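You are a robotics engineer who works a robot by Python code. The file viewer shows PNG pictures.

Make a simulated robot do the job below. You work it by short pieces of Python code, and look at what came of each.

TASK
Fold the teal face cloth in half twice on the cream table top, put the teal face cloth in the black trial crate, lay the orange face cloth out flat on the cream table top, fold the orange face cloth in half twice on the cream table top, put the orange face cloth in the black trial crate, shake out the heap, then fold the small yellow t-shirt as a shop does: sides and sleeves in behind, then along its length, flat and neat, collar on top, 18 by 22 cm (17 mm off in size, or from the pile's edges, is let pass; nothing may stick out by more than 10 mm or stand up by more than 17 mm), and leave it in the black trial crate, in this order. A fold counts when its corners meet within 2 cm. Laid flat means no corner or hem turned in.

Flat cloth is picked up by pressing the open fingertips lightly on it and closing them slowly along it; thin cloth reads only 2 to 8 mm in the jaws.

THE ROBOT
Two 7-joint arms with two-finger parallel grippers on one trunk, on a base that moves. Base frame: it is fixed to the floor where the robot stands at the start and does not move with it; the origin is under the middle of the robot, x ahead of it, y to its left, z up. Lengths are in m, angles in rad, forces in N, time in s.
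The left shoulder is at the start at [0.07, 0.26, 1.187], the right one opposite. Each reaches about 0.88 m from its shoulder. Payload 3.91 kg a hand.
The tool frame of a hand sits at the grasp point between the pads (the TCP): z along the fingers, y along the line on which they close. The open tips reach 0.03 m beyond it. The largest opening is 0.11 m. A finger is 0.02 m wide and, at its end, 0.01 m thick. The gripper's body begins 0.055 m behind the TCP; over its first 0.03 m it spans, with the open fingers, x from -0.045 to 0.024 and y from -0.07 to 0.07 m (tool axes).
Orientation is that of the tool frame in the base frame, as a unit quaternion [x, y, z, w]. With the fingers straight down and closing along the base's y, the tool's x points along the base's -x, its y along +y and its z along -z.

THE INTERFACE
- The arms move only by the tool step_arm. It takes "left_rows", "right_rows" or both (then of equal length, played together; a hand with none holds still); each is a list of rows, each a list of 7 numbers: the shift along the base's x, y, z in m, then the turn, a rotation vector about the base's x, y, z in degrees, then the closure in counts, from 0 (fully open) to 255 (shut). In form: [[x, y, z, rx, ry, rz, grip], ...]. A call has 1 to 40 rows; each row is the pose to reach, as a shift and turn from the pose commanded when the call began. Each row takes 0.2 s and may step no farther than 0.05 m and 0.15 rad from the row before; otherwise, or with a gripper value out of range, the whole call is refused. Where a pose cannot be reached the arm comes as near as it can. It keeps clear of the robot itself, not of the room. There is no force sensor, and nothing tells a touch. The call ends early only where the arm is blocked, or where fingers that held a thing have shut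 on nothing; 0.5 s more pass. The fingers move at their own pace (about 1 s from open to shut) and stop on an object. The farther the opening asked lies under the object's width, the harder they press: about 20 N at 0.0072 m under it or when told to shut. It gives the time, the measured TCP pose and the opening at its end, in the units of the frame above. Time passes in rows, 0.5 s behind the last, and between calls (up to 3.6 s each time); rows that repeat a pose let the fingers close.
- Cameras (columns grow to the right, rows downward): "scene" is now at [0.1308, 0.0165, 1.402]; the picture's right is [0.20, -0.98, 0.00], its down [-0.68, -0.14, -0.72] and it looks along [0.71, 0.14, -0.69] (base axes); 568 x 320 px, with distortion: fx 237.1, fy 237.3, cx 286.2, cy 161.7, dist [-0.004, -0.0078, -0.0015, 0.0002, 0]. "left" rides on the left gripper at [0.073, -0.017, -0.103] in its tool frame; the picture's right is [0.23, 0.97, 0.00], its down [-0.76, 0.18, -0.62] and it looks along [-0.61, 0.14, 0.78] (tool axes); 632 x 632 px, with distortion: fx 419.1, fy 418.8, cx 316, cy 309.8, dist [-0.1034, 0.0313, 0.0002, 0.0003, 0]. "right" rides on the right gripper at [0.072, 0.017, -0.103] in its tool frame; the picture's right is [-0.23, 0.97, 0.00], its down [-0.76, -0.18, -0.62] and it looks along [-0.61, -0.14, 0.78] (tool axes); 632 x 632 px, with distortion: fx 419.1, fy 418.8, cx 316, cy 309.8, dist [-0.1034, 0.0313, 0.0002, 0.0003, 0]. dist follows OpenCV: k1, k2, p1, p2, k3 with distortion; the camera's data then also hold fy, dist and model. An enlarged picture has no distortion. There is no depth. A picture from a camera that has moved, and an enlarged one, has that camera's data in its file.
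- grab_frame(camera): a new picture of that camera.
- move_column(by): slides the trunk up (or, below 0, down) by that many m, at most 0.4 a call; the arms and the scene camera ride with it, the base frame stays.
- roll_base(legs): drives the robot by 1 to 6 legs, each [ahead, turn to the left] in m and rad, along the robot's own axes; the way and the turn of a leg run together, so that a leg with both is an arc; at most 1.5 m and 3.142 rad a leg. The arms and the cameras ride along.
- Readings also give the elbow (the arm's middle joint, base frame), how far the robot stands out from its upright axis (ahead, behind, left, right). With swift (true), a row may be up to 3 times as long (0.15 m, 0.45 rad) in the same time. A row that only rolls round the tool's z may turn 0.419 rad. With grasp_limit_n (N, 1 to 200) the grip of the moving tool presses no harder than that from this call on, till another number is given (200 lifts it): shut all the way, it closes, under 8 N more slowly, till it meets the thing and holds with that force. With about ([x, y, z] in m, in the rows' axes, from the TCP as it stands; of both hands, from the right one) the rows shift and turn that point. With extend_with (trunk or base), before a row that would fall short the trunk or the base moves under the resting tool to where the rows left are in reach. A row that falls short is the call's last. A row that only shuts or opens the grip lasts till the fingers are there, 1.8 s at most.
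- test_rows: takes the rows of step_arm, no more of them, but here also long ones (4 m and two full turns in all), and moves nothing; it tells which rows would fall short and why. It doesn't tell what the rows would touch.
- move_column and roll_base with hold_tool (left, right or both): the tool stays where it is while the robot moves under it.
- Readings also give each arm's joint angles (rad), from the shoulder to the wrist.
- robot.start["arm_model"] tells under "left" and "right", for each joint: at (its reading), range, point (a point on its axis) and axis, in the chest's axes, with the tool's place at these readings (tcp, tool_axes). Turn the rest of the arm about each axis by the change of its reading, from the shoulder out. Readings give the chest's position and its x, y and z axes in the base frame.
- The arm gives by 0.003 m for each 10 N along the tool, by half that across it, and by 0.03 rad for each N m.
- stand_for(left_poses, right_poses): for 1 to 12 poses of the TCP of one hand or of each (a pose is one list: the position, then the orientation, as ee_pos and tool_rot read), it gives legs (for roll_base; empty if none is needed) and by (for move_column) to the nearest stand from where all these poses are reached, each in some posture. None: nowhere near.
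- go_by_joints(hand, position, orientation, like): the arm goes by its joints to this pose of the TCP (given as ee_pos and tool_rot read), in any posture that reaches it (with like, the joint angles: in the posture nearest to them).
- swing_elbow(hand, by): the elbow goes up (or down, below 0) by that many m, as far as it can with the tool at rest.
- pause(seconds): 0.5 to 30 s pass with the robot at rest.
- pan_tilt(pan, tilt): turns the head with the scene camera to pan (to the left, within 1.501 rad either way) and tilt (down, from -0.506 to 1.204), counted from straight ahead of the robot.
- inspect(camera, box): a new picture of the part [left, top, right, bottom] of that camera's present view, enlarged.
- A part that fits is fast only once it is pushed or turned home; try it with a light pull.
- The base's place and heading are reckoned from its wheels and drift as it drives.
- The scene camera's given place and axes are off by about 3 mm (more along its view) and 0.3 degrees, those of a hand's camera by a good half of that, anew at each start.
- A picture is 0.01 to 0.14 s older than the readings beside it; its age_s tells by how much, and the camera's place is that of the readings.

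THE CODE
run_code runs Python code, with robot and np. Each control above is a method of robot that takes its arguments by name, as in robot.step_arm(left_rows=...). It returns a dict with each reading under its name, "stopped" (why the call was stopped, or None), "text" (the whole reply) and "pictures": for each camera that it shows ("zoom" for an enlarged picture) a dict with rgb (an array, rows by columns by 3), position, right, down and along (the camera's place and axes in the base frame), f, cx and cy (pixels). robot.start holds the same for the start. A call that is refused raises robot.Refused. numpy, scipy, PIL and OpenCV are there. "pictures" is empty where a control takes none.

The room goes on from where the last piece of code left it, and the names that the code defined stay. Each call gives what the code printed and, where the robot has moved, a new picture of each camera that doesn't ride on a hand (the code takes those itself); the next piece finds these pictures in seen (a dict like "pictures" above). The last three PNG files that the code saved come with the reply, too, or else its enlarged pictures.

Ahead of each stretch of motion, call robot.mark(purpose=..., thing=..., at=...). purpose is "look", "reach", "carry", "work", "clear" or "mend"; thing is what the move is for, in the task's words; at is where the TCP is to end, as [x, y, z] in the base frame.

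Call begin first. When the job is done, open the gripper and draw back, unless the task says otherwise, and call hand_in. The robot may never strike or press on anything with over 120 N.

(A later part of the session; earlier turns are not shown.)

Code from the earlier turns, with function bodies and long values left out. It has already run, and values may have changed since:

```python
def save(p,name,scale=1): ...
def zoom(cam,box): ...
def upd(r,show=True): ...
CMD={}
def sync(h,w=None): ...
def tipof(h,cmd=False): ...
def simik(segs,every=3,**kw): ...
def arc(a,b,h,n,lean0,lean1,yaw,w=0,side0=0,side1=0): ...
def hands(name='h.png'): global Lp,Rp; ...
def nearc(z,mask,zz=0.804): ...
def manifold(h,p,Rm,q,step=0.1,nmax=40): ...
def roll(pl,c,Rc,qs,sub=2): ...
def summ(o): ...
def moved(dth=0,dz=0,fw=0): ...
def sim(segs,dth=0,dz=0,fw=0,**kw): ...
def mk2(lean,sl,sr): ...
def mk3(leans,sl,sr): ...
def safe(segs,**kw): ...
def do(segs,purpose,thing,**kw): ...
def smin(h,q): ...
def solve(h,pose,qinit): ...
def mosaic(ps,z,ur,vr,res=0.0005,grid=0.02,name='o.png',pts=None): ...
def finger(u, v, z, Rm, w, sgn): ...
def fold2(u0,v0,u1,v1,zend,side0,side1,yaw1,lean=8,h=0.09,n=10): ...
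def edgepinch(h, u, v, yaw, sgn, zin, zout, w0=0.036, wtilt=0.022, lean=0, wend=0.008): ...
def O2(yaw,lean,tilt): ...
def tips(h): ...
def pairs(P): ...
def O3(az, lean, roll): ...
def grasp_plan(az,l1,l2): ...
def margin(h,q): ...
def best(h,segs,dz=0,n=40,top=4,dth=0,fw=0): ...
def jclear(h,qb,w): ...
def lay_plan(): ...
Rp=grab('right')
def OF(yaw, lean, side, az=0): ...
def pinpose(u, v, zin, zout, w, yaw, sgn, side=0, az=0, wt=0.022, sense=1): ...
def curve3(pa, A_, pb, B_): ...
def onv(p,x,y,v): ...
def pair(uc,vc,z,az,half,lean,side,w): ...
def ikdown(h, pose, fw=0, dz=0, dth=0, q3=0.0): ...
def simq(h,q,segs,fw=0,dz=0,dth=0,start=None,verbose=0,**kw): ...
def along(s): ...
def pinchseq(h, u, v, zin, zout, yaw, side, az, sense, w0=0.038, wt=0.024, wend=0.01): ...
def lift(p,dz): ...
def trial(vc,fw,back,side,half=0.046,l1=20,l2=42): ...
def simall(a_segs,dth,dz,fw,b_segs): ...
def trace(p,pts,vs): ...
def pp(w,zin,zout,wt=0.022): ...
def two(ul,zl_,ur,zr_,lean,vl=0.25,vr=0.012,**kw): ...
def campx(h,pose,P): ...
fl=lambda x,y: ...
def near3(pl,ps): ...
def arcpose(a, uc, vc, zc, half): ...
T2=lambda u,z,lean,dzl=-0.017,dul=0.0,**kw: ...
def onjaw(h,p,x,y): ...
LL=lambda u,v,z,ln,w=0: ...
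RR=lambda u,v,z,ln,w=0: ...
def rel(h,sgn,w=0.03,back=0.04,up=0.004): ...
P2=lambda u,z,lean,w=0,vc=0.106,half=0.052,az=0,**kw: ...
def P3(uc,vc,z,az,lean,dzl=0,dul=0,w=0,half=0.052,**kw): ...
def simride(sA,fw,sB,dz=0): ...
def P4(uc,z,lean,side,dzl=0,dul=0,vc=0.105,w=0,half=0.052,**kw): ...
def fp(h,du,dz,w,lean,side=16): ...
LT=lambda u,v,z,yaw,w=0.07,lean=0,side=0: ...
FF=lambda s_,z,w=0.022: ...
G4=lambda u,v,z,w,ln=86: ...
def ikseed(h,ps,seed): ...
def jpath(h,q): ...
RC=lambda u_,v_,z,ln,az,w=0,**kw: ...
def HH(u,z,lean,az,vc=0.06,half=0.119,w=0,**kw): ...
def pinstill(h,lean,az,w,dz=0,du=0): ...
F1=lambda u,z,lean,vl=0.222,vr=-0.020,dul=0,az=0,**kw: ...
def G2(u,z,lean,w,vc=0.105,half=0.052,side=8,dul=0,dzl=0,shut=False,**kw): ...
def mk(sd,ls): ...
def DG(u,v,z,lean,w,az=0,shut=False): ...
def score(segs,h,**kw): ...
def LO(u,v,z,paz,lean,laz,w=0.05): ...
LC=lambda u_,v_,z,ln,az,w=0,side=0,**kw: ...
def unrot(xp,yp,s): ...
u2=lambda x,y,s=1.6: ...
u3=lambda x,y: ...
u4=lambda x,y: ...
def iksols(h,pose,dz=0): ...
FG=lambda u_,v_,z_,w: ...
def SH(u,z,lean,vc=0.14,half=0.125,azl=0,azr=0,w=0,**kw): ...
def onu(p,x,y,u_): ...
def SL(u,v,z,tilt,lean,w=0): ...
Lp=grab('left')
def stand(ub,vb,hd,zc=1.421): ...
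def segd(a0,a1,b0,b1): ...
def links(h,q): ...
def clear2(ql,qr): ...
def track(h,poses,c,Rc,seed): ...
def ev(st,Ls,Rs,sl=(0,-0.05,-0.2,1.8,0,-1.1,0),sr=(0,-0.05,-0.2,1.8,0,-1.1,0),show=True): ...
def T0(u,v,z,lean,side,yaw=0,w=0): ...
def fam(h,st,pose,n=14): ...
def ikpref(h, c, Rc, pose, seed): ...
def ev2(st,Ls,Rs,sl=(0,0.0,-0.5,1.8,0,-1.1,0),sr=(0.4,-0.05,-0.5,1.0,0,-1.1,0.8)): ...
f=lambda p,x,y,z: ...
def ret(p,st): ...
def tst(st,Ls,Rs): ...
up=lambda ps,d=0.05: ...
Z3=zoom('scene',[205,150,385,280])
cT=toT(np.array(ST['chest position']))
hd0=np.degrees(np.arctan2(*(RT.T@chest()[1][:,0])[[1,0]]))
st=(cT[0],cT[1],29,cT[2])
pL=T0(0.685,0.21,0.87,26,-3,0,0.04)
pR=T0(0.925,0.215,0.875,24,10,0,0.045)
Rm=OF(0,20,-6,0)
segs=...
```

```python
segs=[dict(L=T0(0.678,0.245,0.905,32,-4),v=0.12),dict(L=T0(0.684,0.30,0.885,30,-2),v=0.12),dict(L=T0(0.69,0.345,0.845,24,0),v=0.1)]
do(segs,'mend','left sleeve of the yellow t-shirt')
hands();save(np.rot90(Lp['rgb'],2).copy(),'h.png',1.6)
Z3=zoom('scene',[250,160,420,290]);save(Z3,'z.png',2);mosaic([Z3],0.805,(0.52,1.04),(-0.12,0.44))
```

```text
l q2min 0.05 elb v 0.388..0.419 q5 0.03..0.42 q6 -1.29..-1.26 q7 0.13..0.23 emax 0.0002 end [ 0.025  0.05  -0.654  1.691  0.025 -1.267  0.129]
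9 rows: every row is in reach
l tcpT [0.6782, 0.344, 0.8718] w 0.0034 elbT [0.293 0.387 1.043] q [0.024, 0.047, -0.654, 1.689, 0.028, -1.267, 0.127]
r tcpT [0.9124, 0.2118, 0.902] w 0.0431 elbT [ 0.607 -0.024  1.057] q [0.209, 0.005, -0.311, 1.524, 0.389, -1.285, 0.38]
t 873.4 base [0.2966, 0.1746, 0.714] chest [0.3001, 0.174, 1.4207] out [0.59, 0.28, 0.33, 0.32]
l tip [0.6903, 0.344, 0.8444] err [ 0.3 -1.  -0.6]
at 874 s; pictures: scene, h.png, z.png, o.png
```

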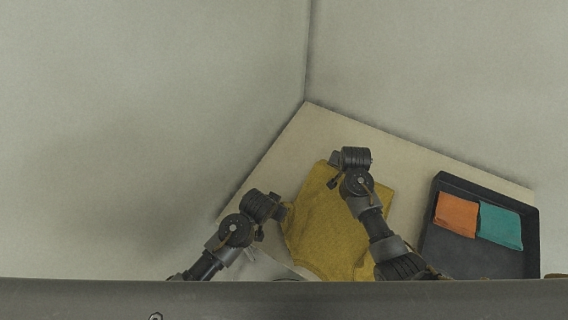

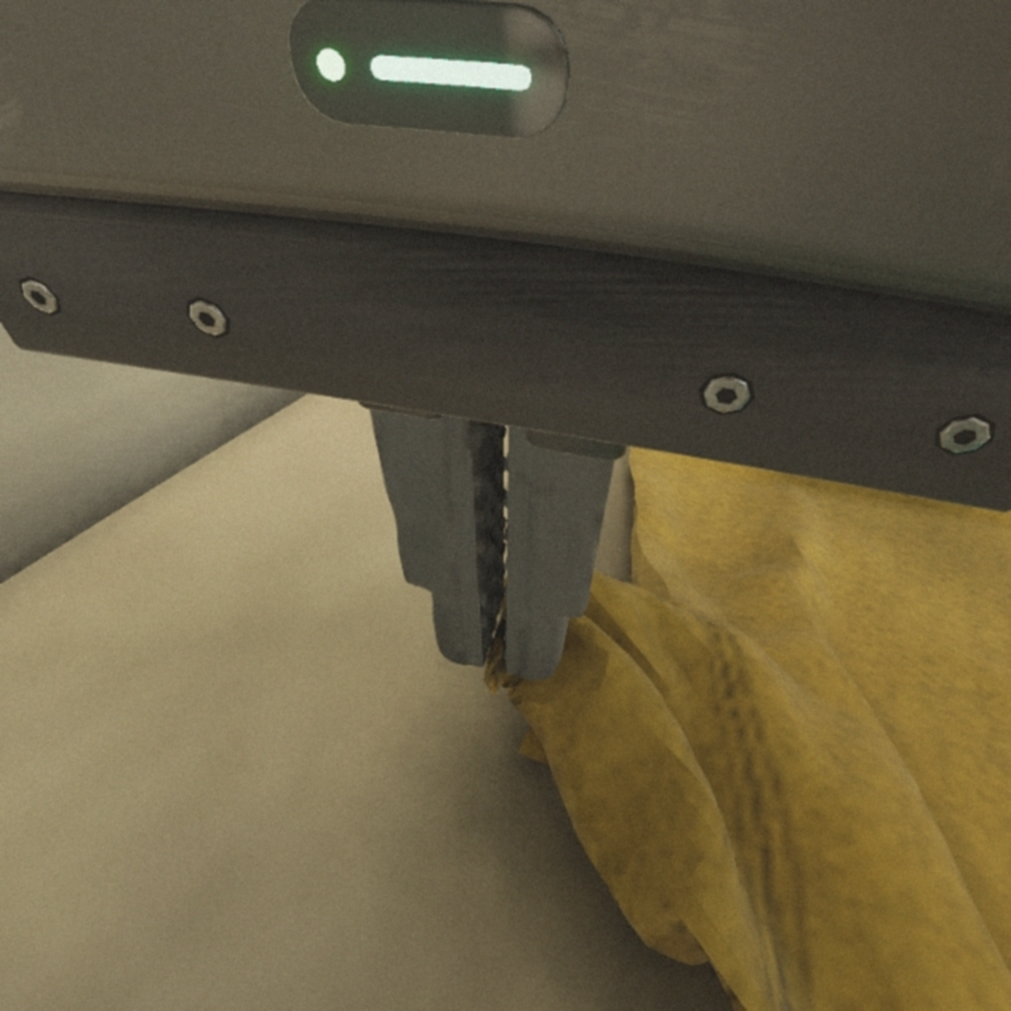

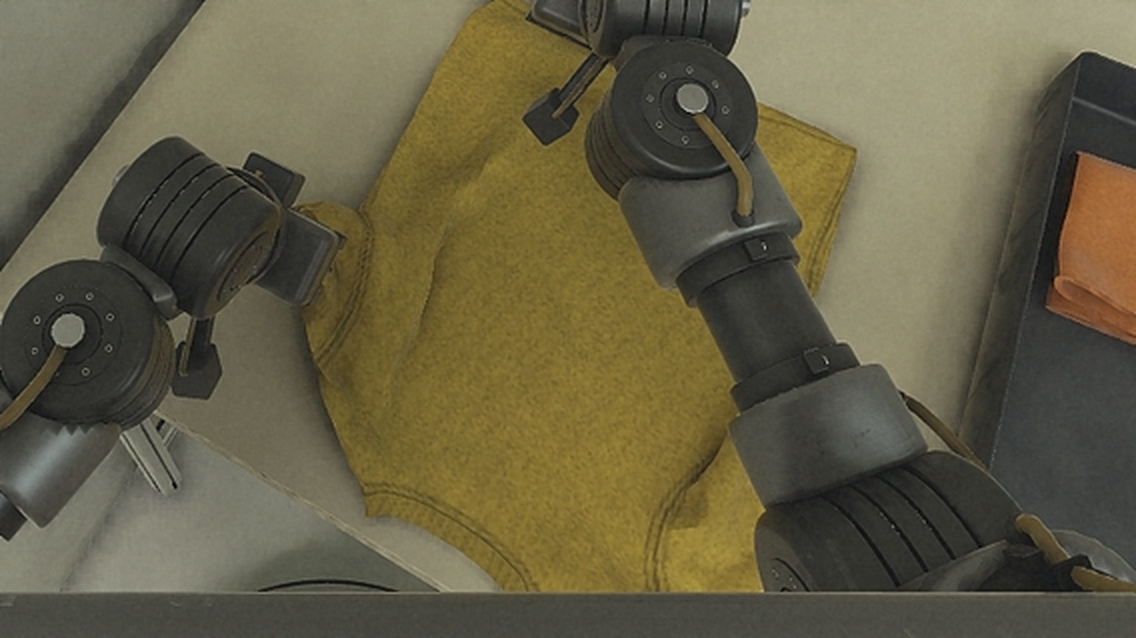

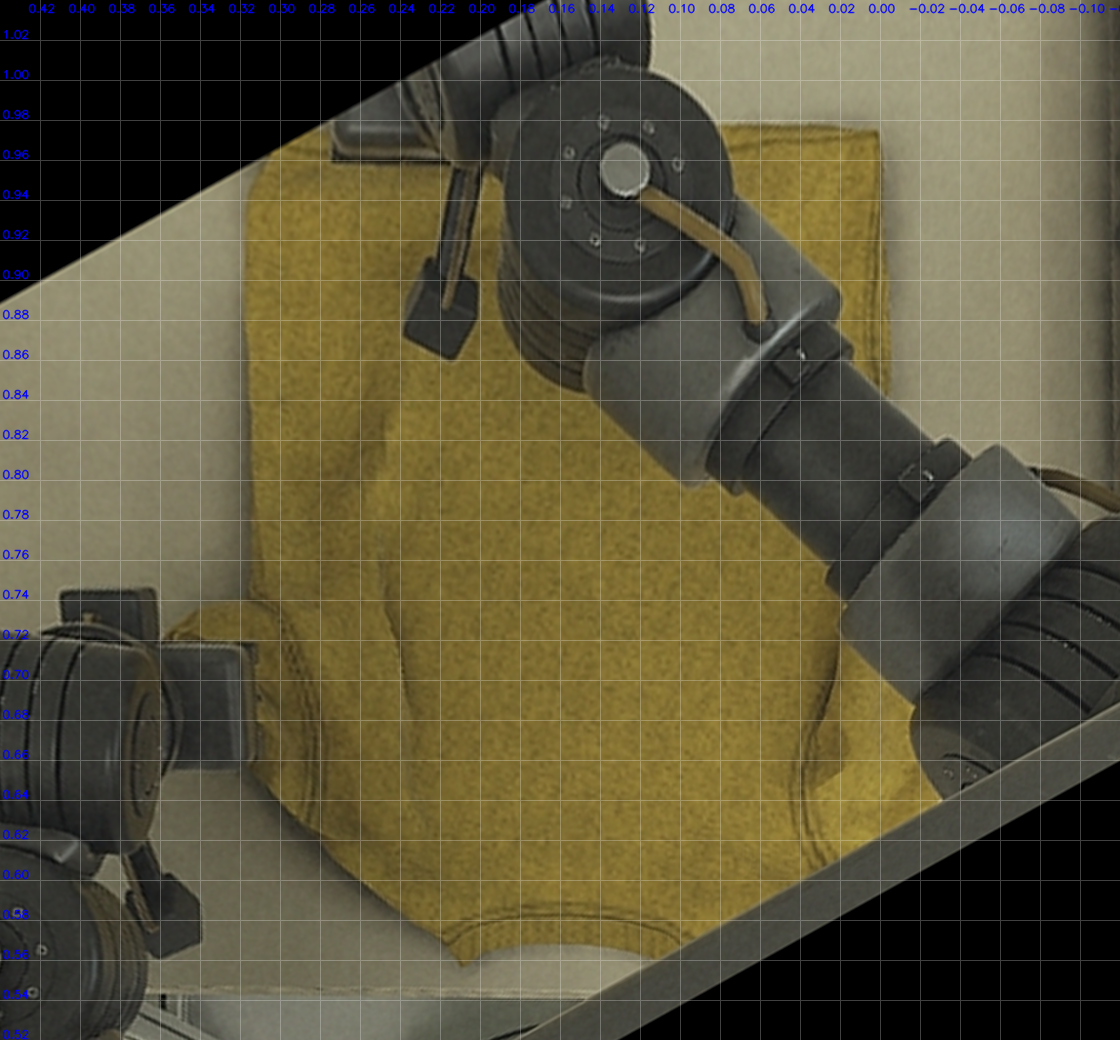

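```python
segs=[dict(L=T0(0.682,0.358,0.828,22,0),v=0.06),dict(L=T0(0.678,0.366,0.814,20,0),v=0.06)]
do(segs,'mend','left sleeve of the yellow t-shirt')
hands();save(np.rot90(Lp['rgb'],2).copy(),'h.png',1.6)
Z3=zoom('scene',[250,150,420,290]);mosaic([Z3],0.805,(0.52,1.04),(-0.12,0.44))
```

```text
l q2min 0.03 elb v 0.382..0.385 q5 -0.05..0.00 q6 -1.26..-1.25 q7 0.10..0.12 emax 0.0002 end [ 0.013  0.03  -0.552  1.606 -0.05  -1.252  0.098]
4 rows: every row is in reach
l tcpT [0.668, 0.3655, 0.8423] w 0.0034 elbT [0.293 0.383 1.043] q [0.016, 0.031, -0.557, 1.606, -0.045, -1.253, 0.099]
r tcpT [0.9122, 0.2117, 0.9021] w 0.0431 elbT [ 0.607 -0.024  1.057] q [0.209, 0.003, -0.311, 1.524, 0.389, -1.285, 0.38]
t 874.8 base [0.2966, 0.1746, 0.714] chest [0.2997, 0.1739, 1.4207] out [0.59, 0.28, 0.33, 0.32]
l tip [0.6783, 0.3656, 0.8141] err [ 0.3 -0.4  0.1]
at 875 s; pictures: scene, h.png, o.png
```

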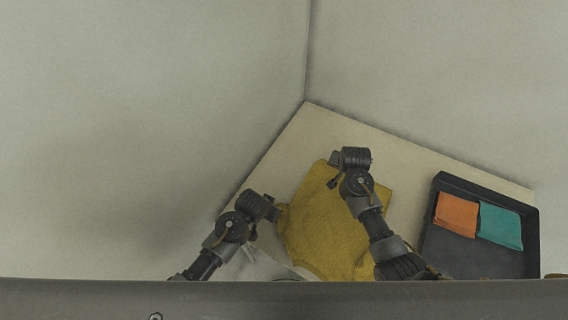

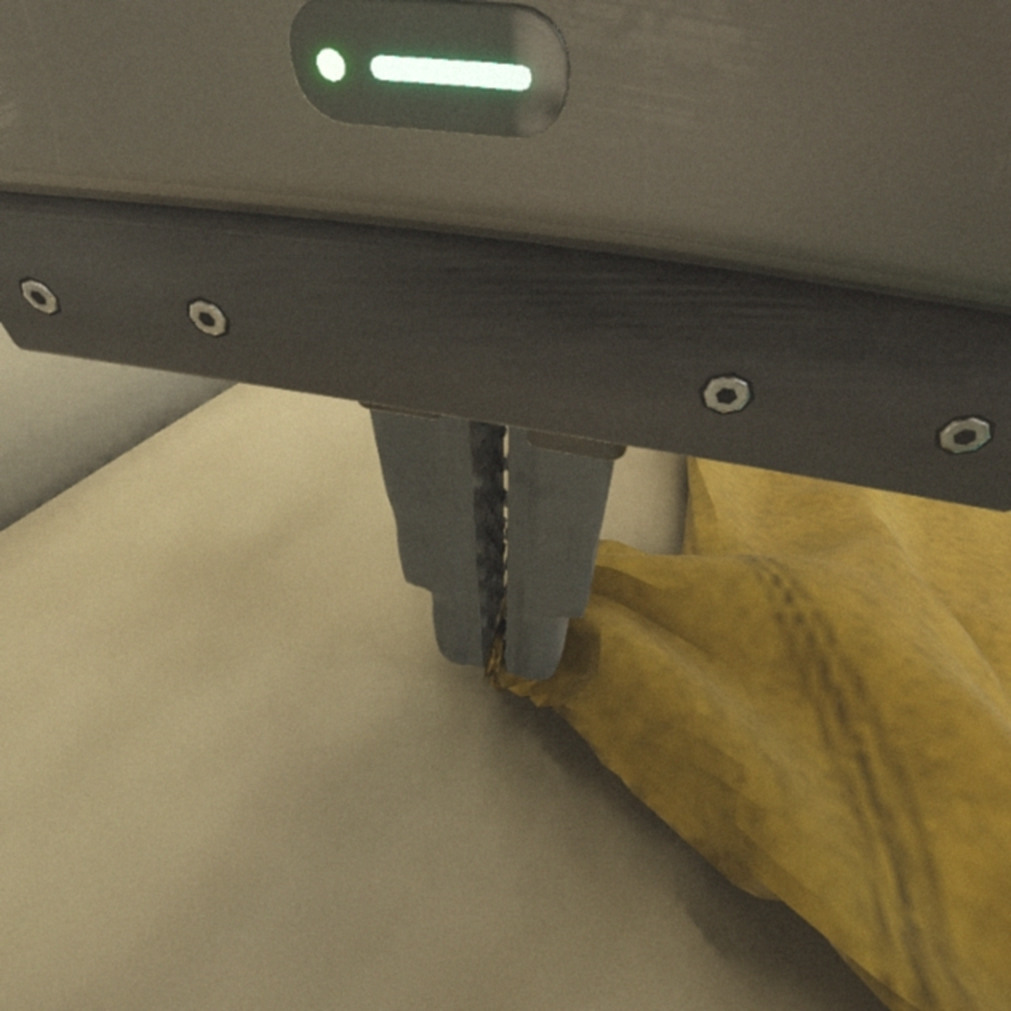

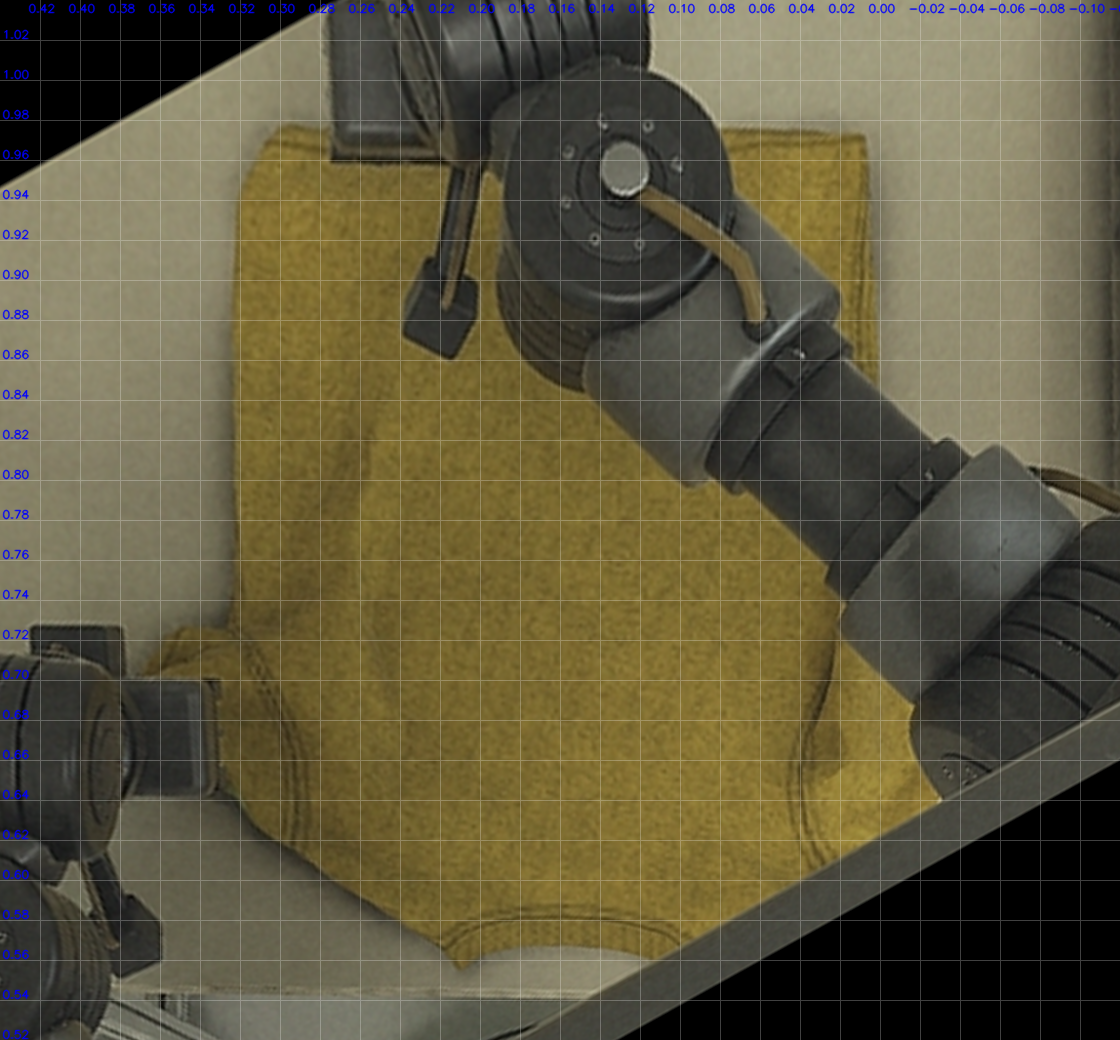

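```python
pr_=pinchseq('right',0.936,0.290,0.807,0.8030,90,14,-90,1,w0=0.045,wt=0.032)
segs=[dict(R=T0(0.93,0.305,0.85,20,3,0,0.045),v=0.18),dict(R=lift(pr_[0],0.022),v=0.12)]
safe(segs+[dict(R=a) for a in pr_])
do(segs,'reach','left side of the yellow t-shirt at the hem')
hands();save(np.rot90(Rp['rgb'],2).copy(),'h.png',1.6)
mosaic([Rp],0.808,(0.84,1.0),(0.22,0.38),res=0.0002)
```

```text
r q2min -0.25 elb v -0.000..0.139 q5 0.32..0.49 q6 -1.29..-1.05 q7 0.42..0.67 emax 0.0003 end [ 0.69  -0.219 -0.42   0.477  0.389 -1.123  0.599]
12 rows: every row is in reach
   r q2min -0.22 elb v -0.000..0.122 q5 0.40..0.49 q6 -1.29..-1.19 q7 0.42..0.58 emax 0.0002 end [ 0.674 -0.218 -0.426  0.585  0.404 -1.189  0.585]
5 rows: every row is in reach
l tcpT [0.6675, 0.3648, 0.8425] w 0.0034 elbT [0.293 0.383 1.042] q [0.016, 0.031, -0.559, 1.606, -0.044, -1.253, 0.099]
r tcpT [0.9286, 0.3141, 0.8561] w 0.0431 elbT [0.69  0.121 1.152] q [0.674, -0.218, -0.422, 0.586, 0.407, -1.189, 0.585]
t 876.6 base [0.2966, 0.1746, 0.714] chest [0.2994, 0.1731, 1.4207] out [0.66, 0.28, 0.33, 0.33]
r tip [0.9358, 0.3116, 0.8271] err [-0.2 -0.8  0.1]
at 877 s; pictures: scene, h.png, o.png
```

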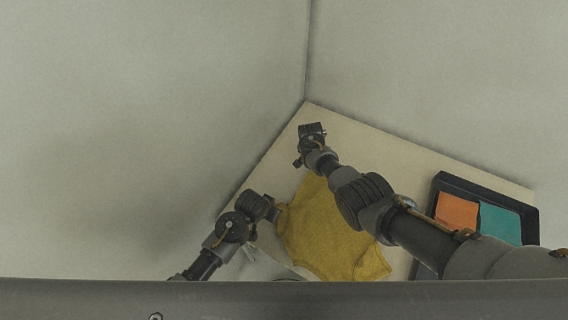

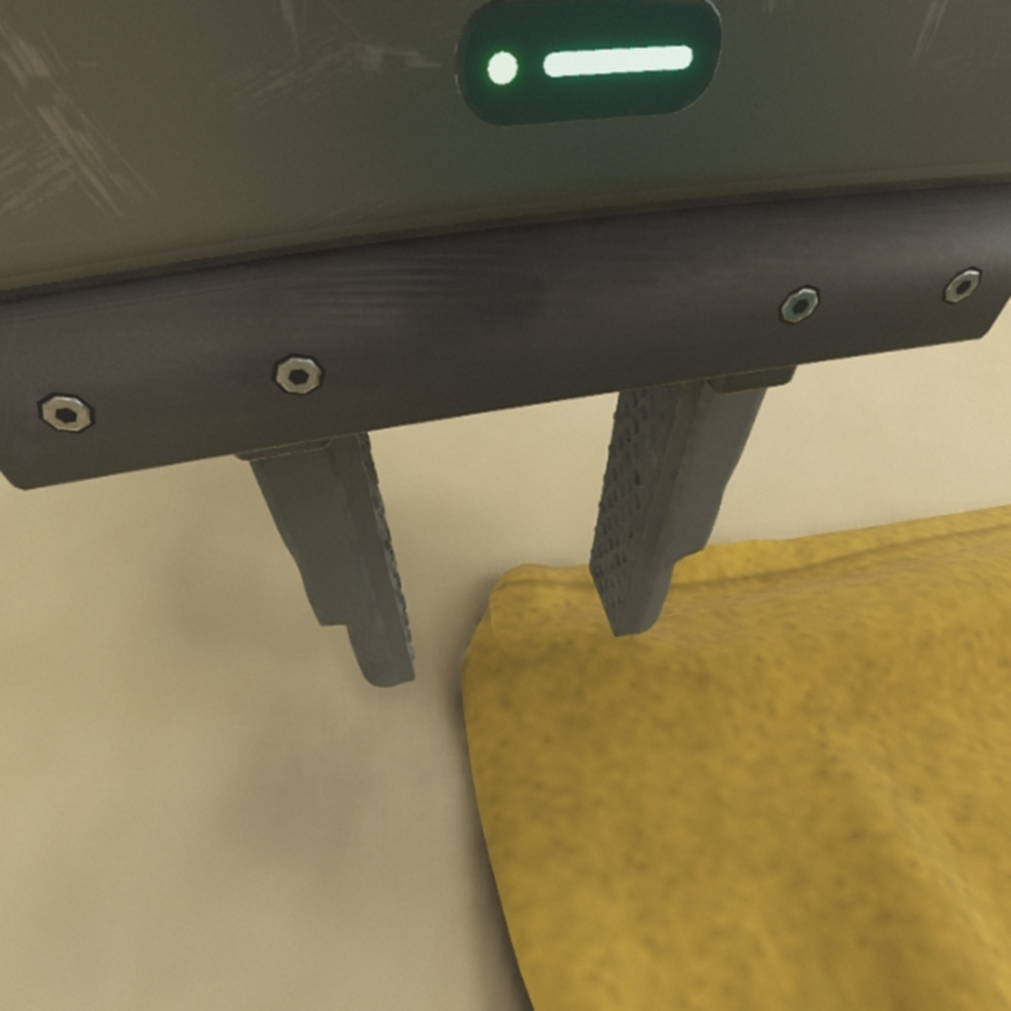

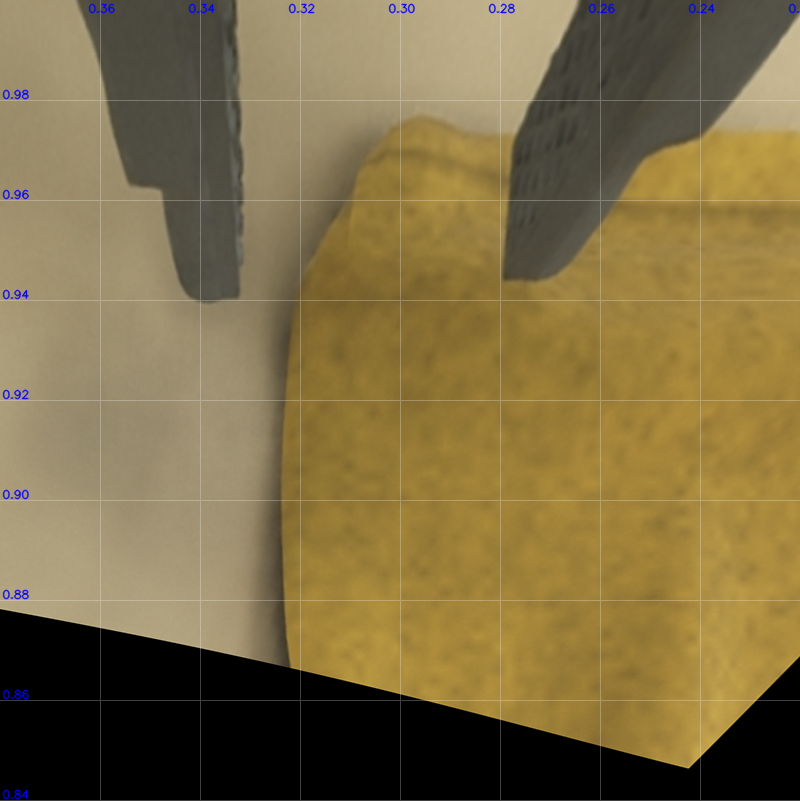

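```python
pr_=pinchseq('right',0.932,0.292,0.8066,0.8028,90,14,-90,1,w0=0.045,wt=0.032)
segs=[dict(R=pr_[0],v=0.06)]+[dict(R=a,n=1) for a in pr_[1:]]+[dict(R=pr_[-1],n=2)]
do(segs,'reach','left side of the yellow t-shirt at the hem')
hands();save(np.rot90(Rp['rgb'],2).copy(),'h.png',1.6)
```

```text
r q2min -0.25 elb v 0.122..0.138 q5 0.33..0.39 q6 -1.13..-1.05 q7 0.60..0.67 emax 0.0002 end [ 0.679 -0.221 -0.424  0.495  0.392 -1.127  0.6  ]
10 rows: every row is in reach
l tcpT [0.6676, 0.3653, 0.8423] w 0.0034 elbT [0.293 0.383 1.042] q [0.016, 0.031, -0.559, 1.606, -0.044, -1.253, 0.099]
r tcpT [0.9249, 0.3006, 0.8346] w 0.0028 elbT [0.69  0.122 1.153] q [0.677, -0.218, -0.422, 0.503, 0.391, -1.131, 0.599]
t 879.1 base [0.2966, 0.1746, 0.714] chest [0.2996, 0.1738, 1.4207] out [0.65, 0.28, 0.33, 0.33]
r tip [0.9321, 0.2972, 0.8057] err [ 0.1  0.2 -0.3]
at 879 s; pictures: scene, h.png
```

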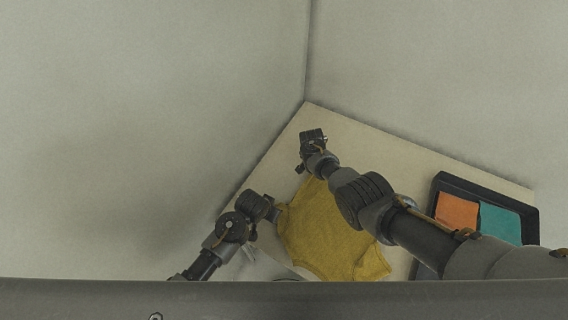

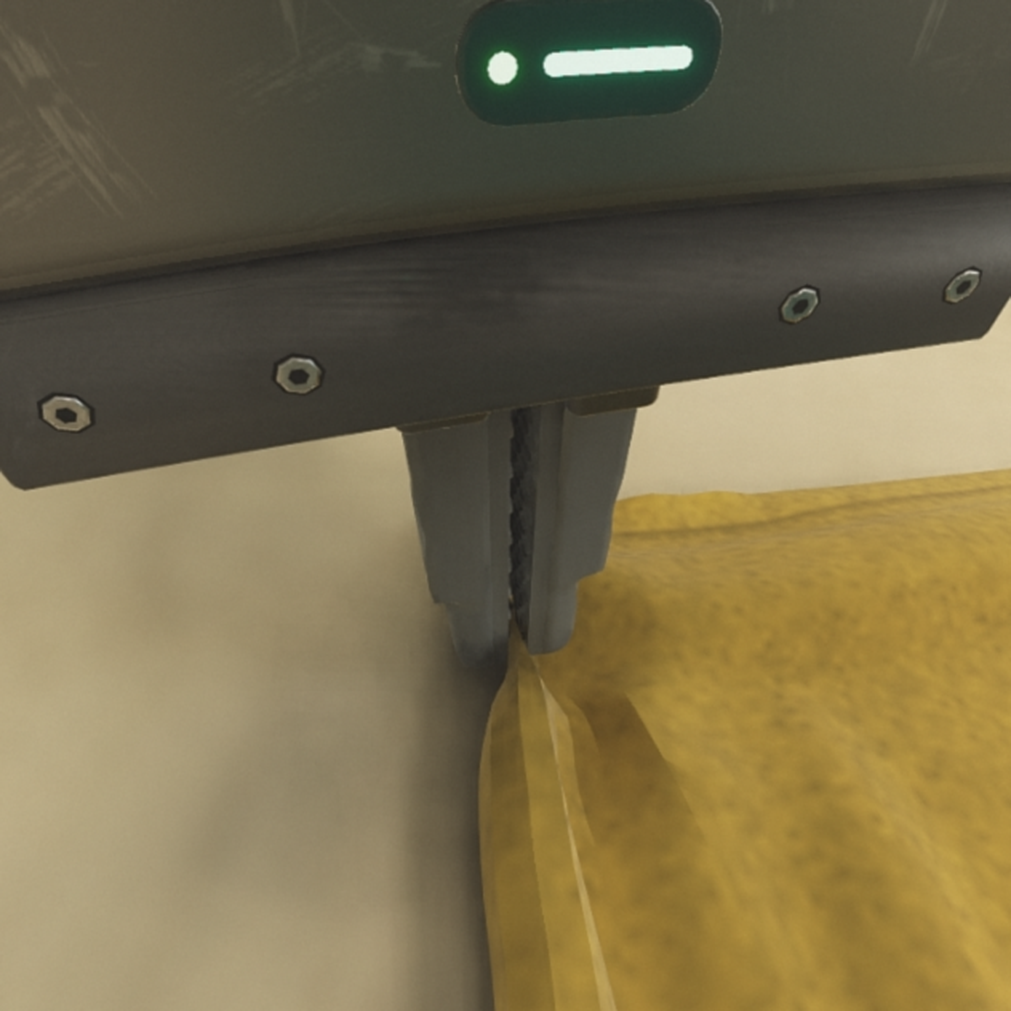

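```python
def flap(th,f,c,Rn,Rf,un,uf,sg=1,z0=0.808):
    a=np.radians(th);return (un,c+sg*f*Rn*np.cos(a),z0+f*Rn*np.sin(a)),(uf,c+sg*f*Rf*np.cos(a),z0+f*Rf*np.sin(a))
def FLs(th,f,ln,tn,lf,tf,c=0.2525,Rn=0.1115,Rf=0.07,un=0.675,uf=0.936,v=0.1):
    a,b=flap(th,f,c,Rn,Rf,un,uf);return dict(L=T0(*a,ln,tn),R=T0(*b,lf,tf),v=v)
up_=[FLs(25,0.95,23,-2,17,-3),FLs(55,0.92,28,-2,22,4),FLs(90,0.95,33,-2,25,10)]
dn_=[FLs(120,0.92,31,0,24,14),FLs(145,0.92,26,2,22,17),FLs(165,0.97,22,3,20,20),FLs(175,1,19,4,18,20)]
safe(up_+dn_)
do(up_,'work','fold the left side of the yellow t-shirt in')
hands();save(np.hstack([np.rot90(Lp['rgb'],2),np.rot90(Rp['rgb'],2)]),'h.png')
Z3=zoom('scene',[250,150,420,290]);mosaic([Z3],0.805,(0.52,1.04),(-0.12,0.44))
```

```text
l q2min -0.17 elb v 0.332..0.460 q5 -0.08..0.66 q6 -1.41..-1.27 q7 0.09..0.45 emax 0.0003 end [ 0.225 -0.166 -1.417  1.322  0.506 -1.346  0.429]
   r q2min -0.21 elb v -0.003..0.116 q5 -0.15..0.54 q6 -1.25..-1.12 q7 0.28..0.57 emax 0.0001 end [ 0.2   -0.172  0.312  1.358 -0.146 -1.126  0.276]
19 rows: every row is in reach
   l q2min 0.01 elb v 0.368..0.460 q5 -0.08..0.49 q6 -1.33..-1.27 q7 0.09..0.36 emax 0.0003 end [ 0.255  0.199 -1.328  1.907  0.494 -1.335  0.358]
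   r q2min -0.21 elb v 0.006..0.116 q5 0.43..0.54 q6 -1.25..-1.16 q7 0.38..0.57 emax 0.0001 end [ 0.288 -0.04  -0.357  1.394  0.452 -1.228  0.377]
10 rows: every row is in reach
l tcpT [0.6586, 0.2531, 0.9385] w 0.0034 elbT [0.328 0.458 1.057] q [0.246, 0.197, -1.314, 1.908, 0.478, -1.335, 0.36]
r tcpT [0.9234, 0.2463, 0.9013] w 0.0025 elbT [0.622 0.006 1.067] q [0.288, -0.042, -0.354, 1.396, 0.454, -1.234, 0.375]
t 881.6 base [0.2966, 0.1746, 0.714] chest [0.2997, 0.1733, 1.4207] out [0.61, 0.28, 0.37, 0.32]
l tip [0.6748, 0.252, 0.9133] err [-0.2 -0.5 -0.6]
r tip [0.9358, 0.2514, 0.8745] err [-0.2 -1.1 -0. ]
at 883 s; pictures: scene, h.png, o.png
```

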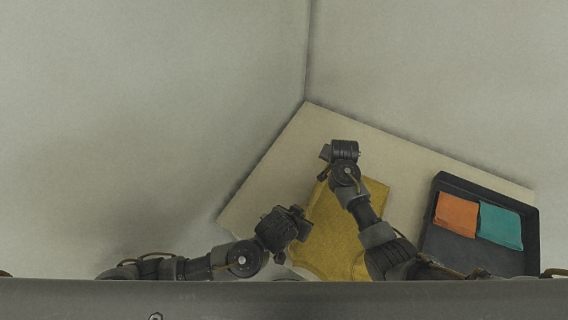

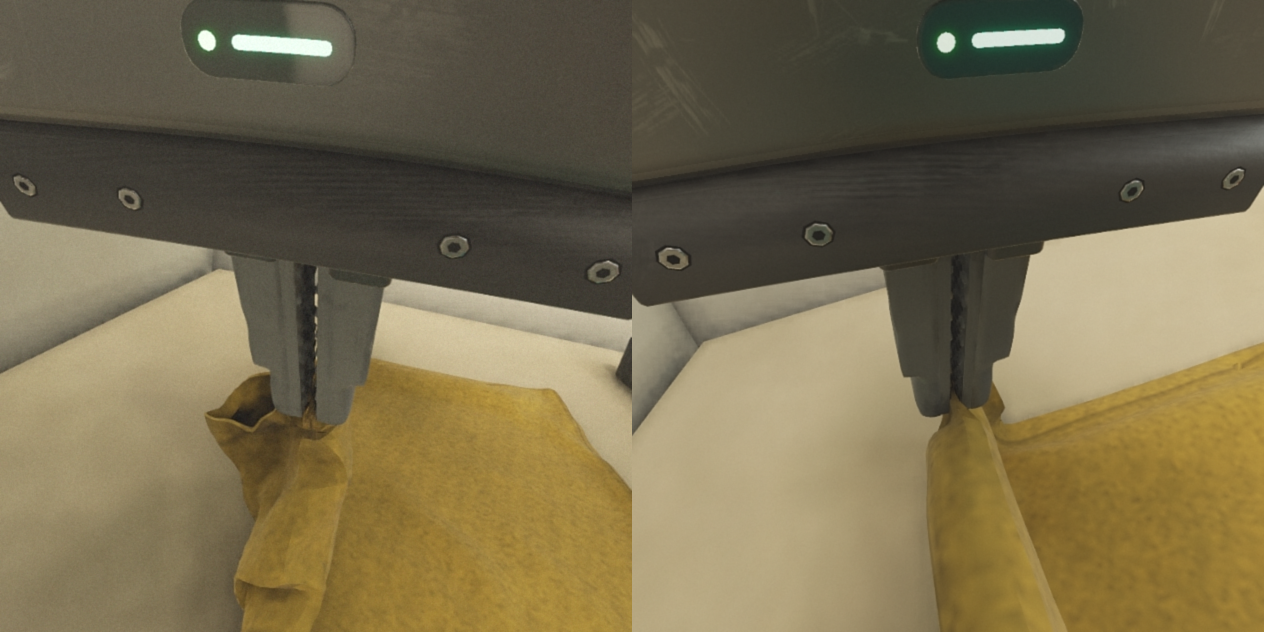

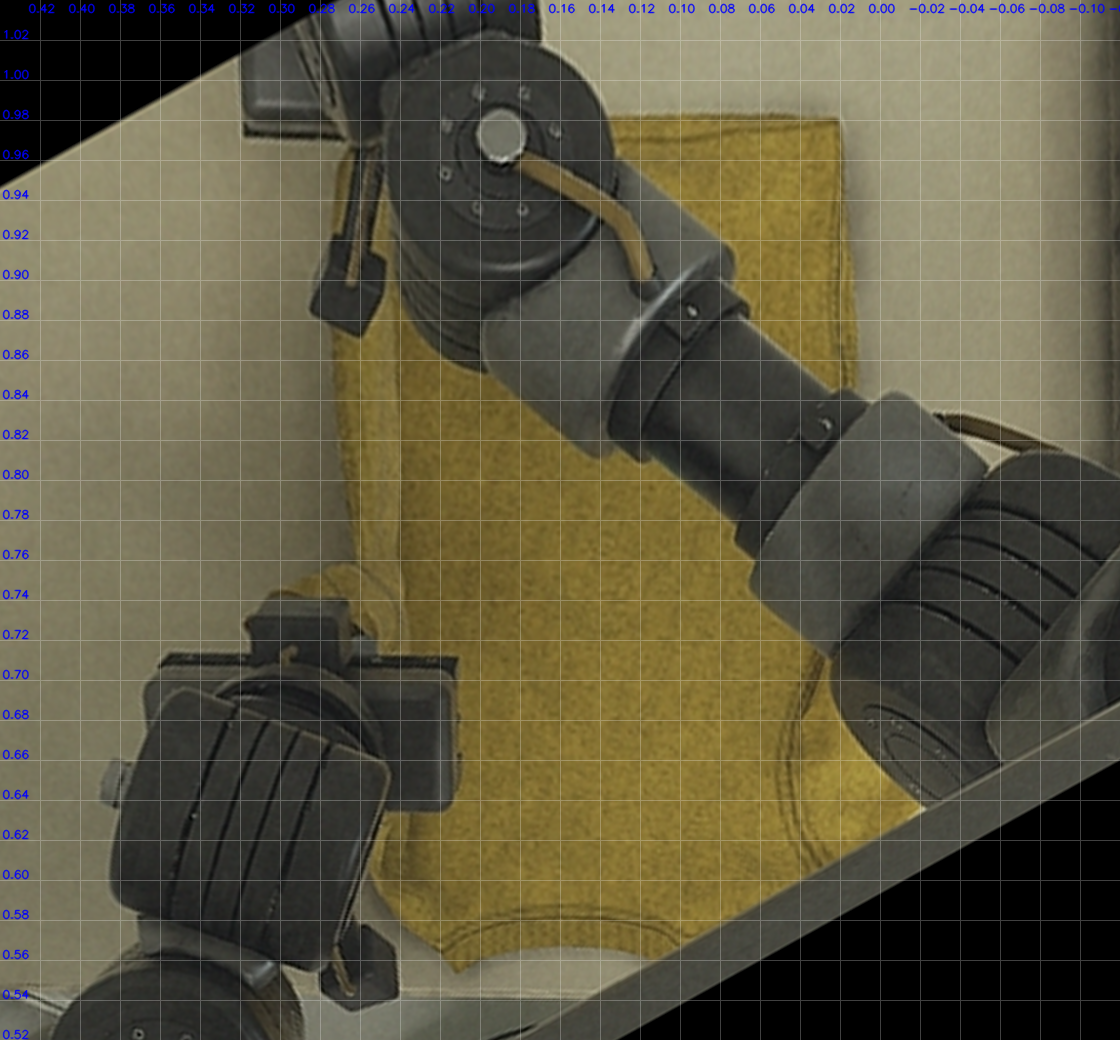

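```python
def FL2(th,f,ln,tn,lf,tf,cn=0.2565,cf=0.2655,Rn=0.113,Rf=0.068,un=0.674,uf=0.937,v=0.08,sg=1,z0=0.808):
    a=np.radians(th)
    return dict(L=T0(un,cn+sg*f*Rn*np.cos(a),z0+f*Rn*np.sin(a),ln,tn),R=T0(uf,cf+sg*f*Rf*np.cos(a),z0+f*Rf*np.sin(a),lf,tf),v=v)
dn_=[FL2(120,0.92,31,-1,24,14),FL2(145,0.92,26,1,22,17),FL2(163,0.96,22,3,20,20)]
do(dn_,'work','fold the left side of the yellow t-shirt in')
hands();save(np.hstack([np.rot90(Lp['rgb'],2),np.rot90(Rp['rgb'],2)]),'h.png')
Z3=zoom('scene',[250,150,420,290]);mosaic([Z3],0.805,(0.52,1.04),(-0.12,0.44));mosaic([Lp,Rp],0.808,(0.54,1.0),(0.10,0.32),res=0.0005,name='o2.png')
```

```text
l q2min -0.10 elb v 0.359..0.458 q5 0.53..0.62 q6 -1.39..-1.35 q7 0.38..0.44 emax 0.0001 end [ 0.259 -0.1   -1.469  1.455  0.545 -1.379  0.443]
   r q2min -0.17 elb v 0.004..0.017 q5 -0.08..0.41 q6 -1.21..-1.11 q7 0.30..0.37 emax 0.0000 end [ 0.197 -0.17   0.222  1.38  -0.083 -1.112  0.296]
10 rows: every row is in reach
l tcpT [0.6628, 0.1511, 0.8675] w 0.0034 elbT [0.382 0.358 1.061] q [0.258, -0.101, -1.466, 1.454, 0.545, -1.381, 0.44]
r tcpT [0.9268, 0.193, 0.8537] w 0.0025 elbT [0.577 0.017 1.06 ] q [0.194, -0.173, 0.229, 1.384, -0.091, -1.11, 0.293]
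t 885.1 base [0.2966, 0.1746, 0.714] chest [0.2996, 0.174, 1.4207] out [0.59, 0.28, 0.32, 0.33]
l tip [0.6739, 0.1526, 0.8397] err [-0.1 -0.2 -0. ]
r tip [0.9365, 0.2034, 0.8273] err [-0.5  0.3  0.2]
at 885 s; pictures: scene, h.png, o.png, o2.png
```

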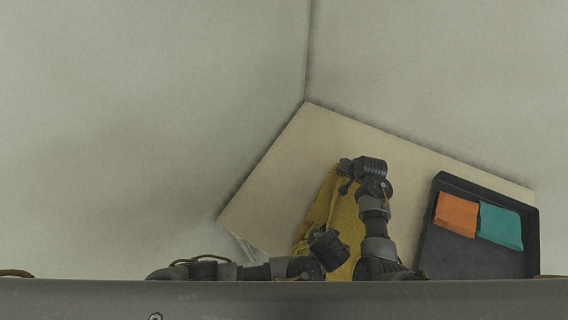

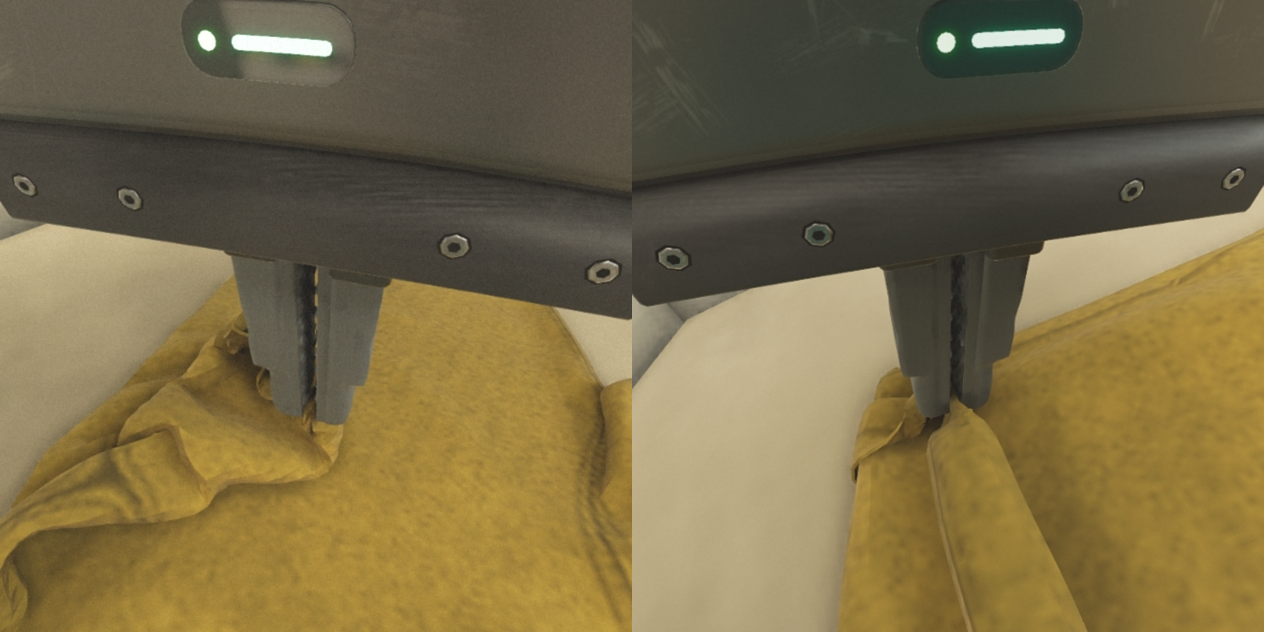

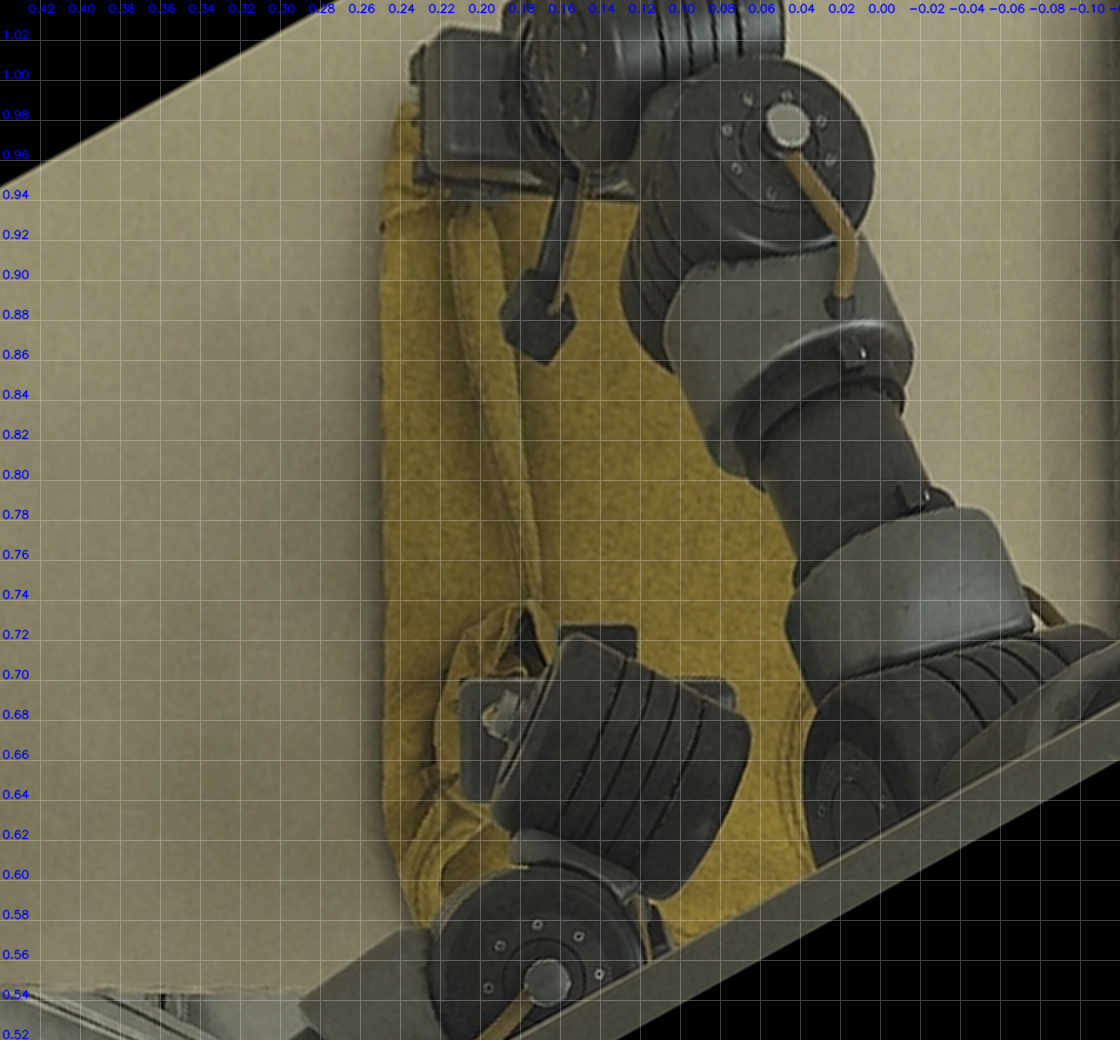

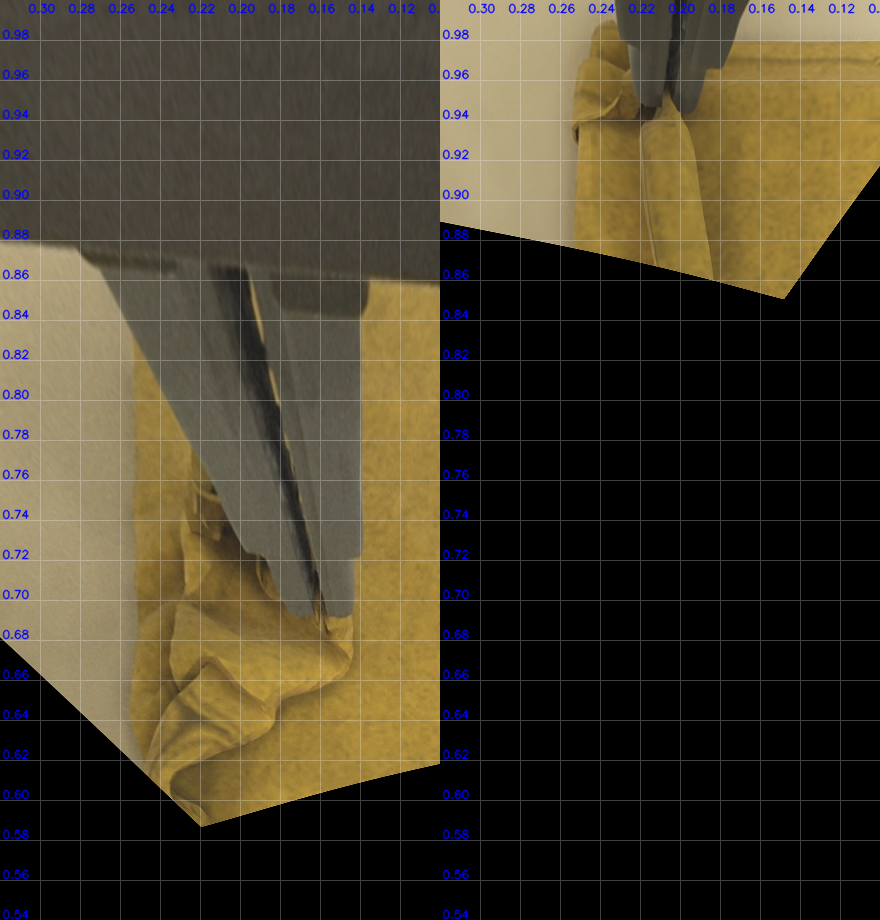

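```python
RL=OF(0,19,4,0);RR_=OF(0,18,18,0)
segs=[dict(L=finger(0.674,0.1455,0.818,RL,0,1),R=finger(0.937,0.206,0.817,RR_,0,1),v=0.05),
      dict(L=finger(0.674,0.1455,0.818,RL,0.028,1),R=finger(0.937,0.206,0.817,OF(0,18,8,0),0.028,1),n=2),
      dict(L=finger(0.676,0.131,0.818,RL,0.032,1),R=finger(0.938,0.186,0.816,OF(0,18,6,0),0.032,1),v=0.05),
      dict(L=finger(0.678,0.128,0.85,OF(0,25,0,0),0.04,1),R=finger(0.936,0.182,0.85,OF(0,22,10,0),0.04,1),v=0.12),
      dict(L=T0(0.69,0.25,0.89,32,-8,0,0.04),R=T0(0.92,0.12,0.88,25,12,0,0.045),v=0.2)]
do(segs,'clear','left side of the yellow t-shirt')
hands();save(np.hstack([np.rot90(Lp['rgb'],2),np.rot90(Rp['rgb'],2)]),'h.png')
Z3=zoom('scene',[250,150,420,290]);save(Z3,'z.png',2);mosaic([Z3],0.805,(0.52,1.04),(-0.12,0.44))
```

```text
l q2min -0.23 elb v 0.312..0.395 q5 0.00..0.57 q6 -1.37..-1.20 q7 0.30..0.47 emax 0.0002 end [ 0.008  0.063 -0.844  1.819  0.004 -1.205  0.304]
   r q2min -0.16 elb v -0.049..0.018 q5 -0.07..0.27 q6 -1.29..-1.12 q7 0.26..0.35 emax 0.0002 end [ 0.029 -0.047  0.065  1.747  0.123 -1.29   0.26 ]
14 rows: left hand would fall short: row 4, 5, 6, 7, 8, 9 (row 4: the arm would meet the robot's body; short by 0.007 m and 0.0 rad; another posture of the arm reaches the last pose; with extend_with the robot looks for a place from which the rows are in reach)
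NOT MOVED
at 885 s; pictures: scene, h.png, z.png, o.png
```

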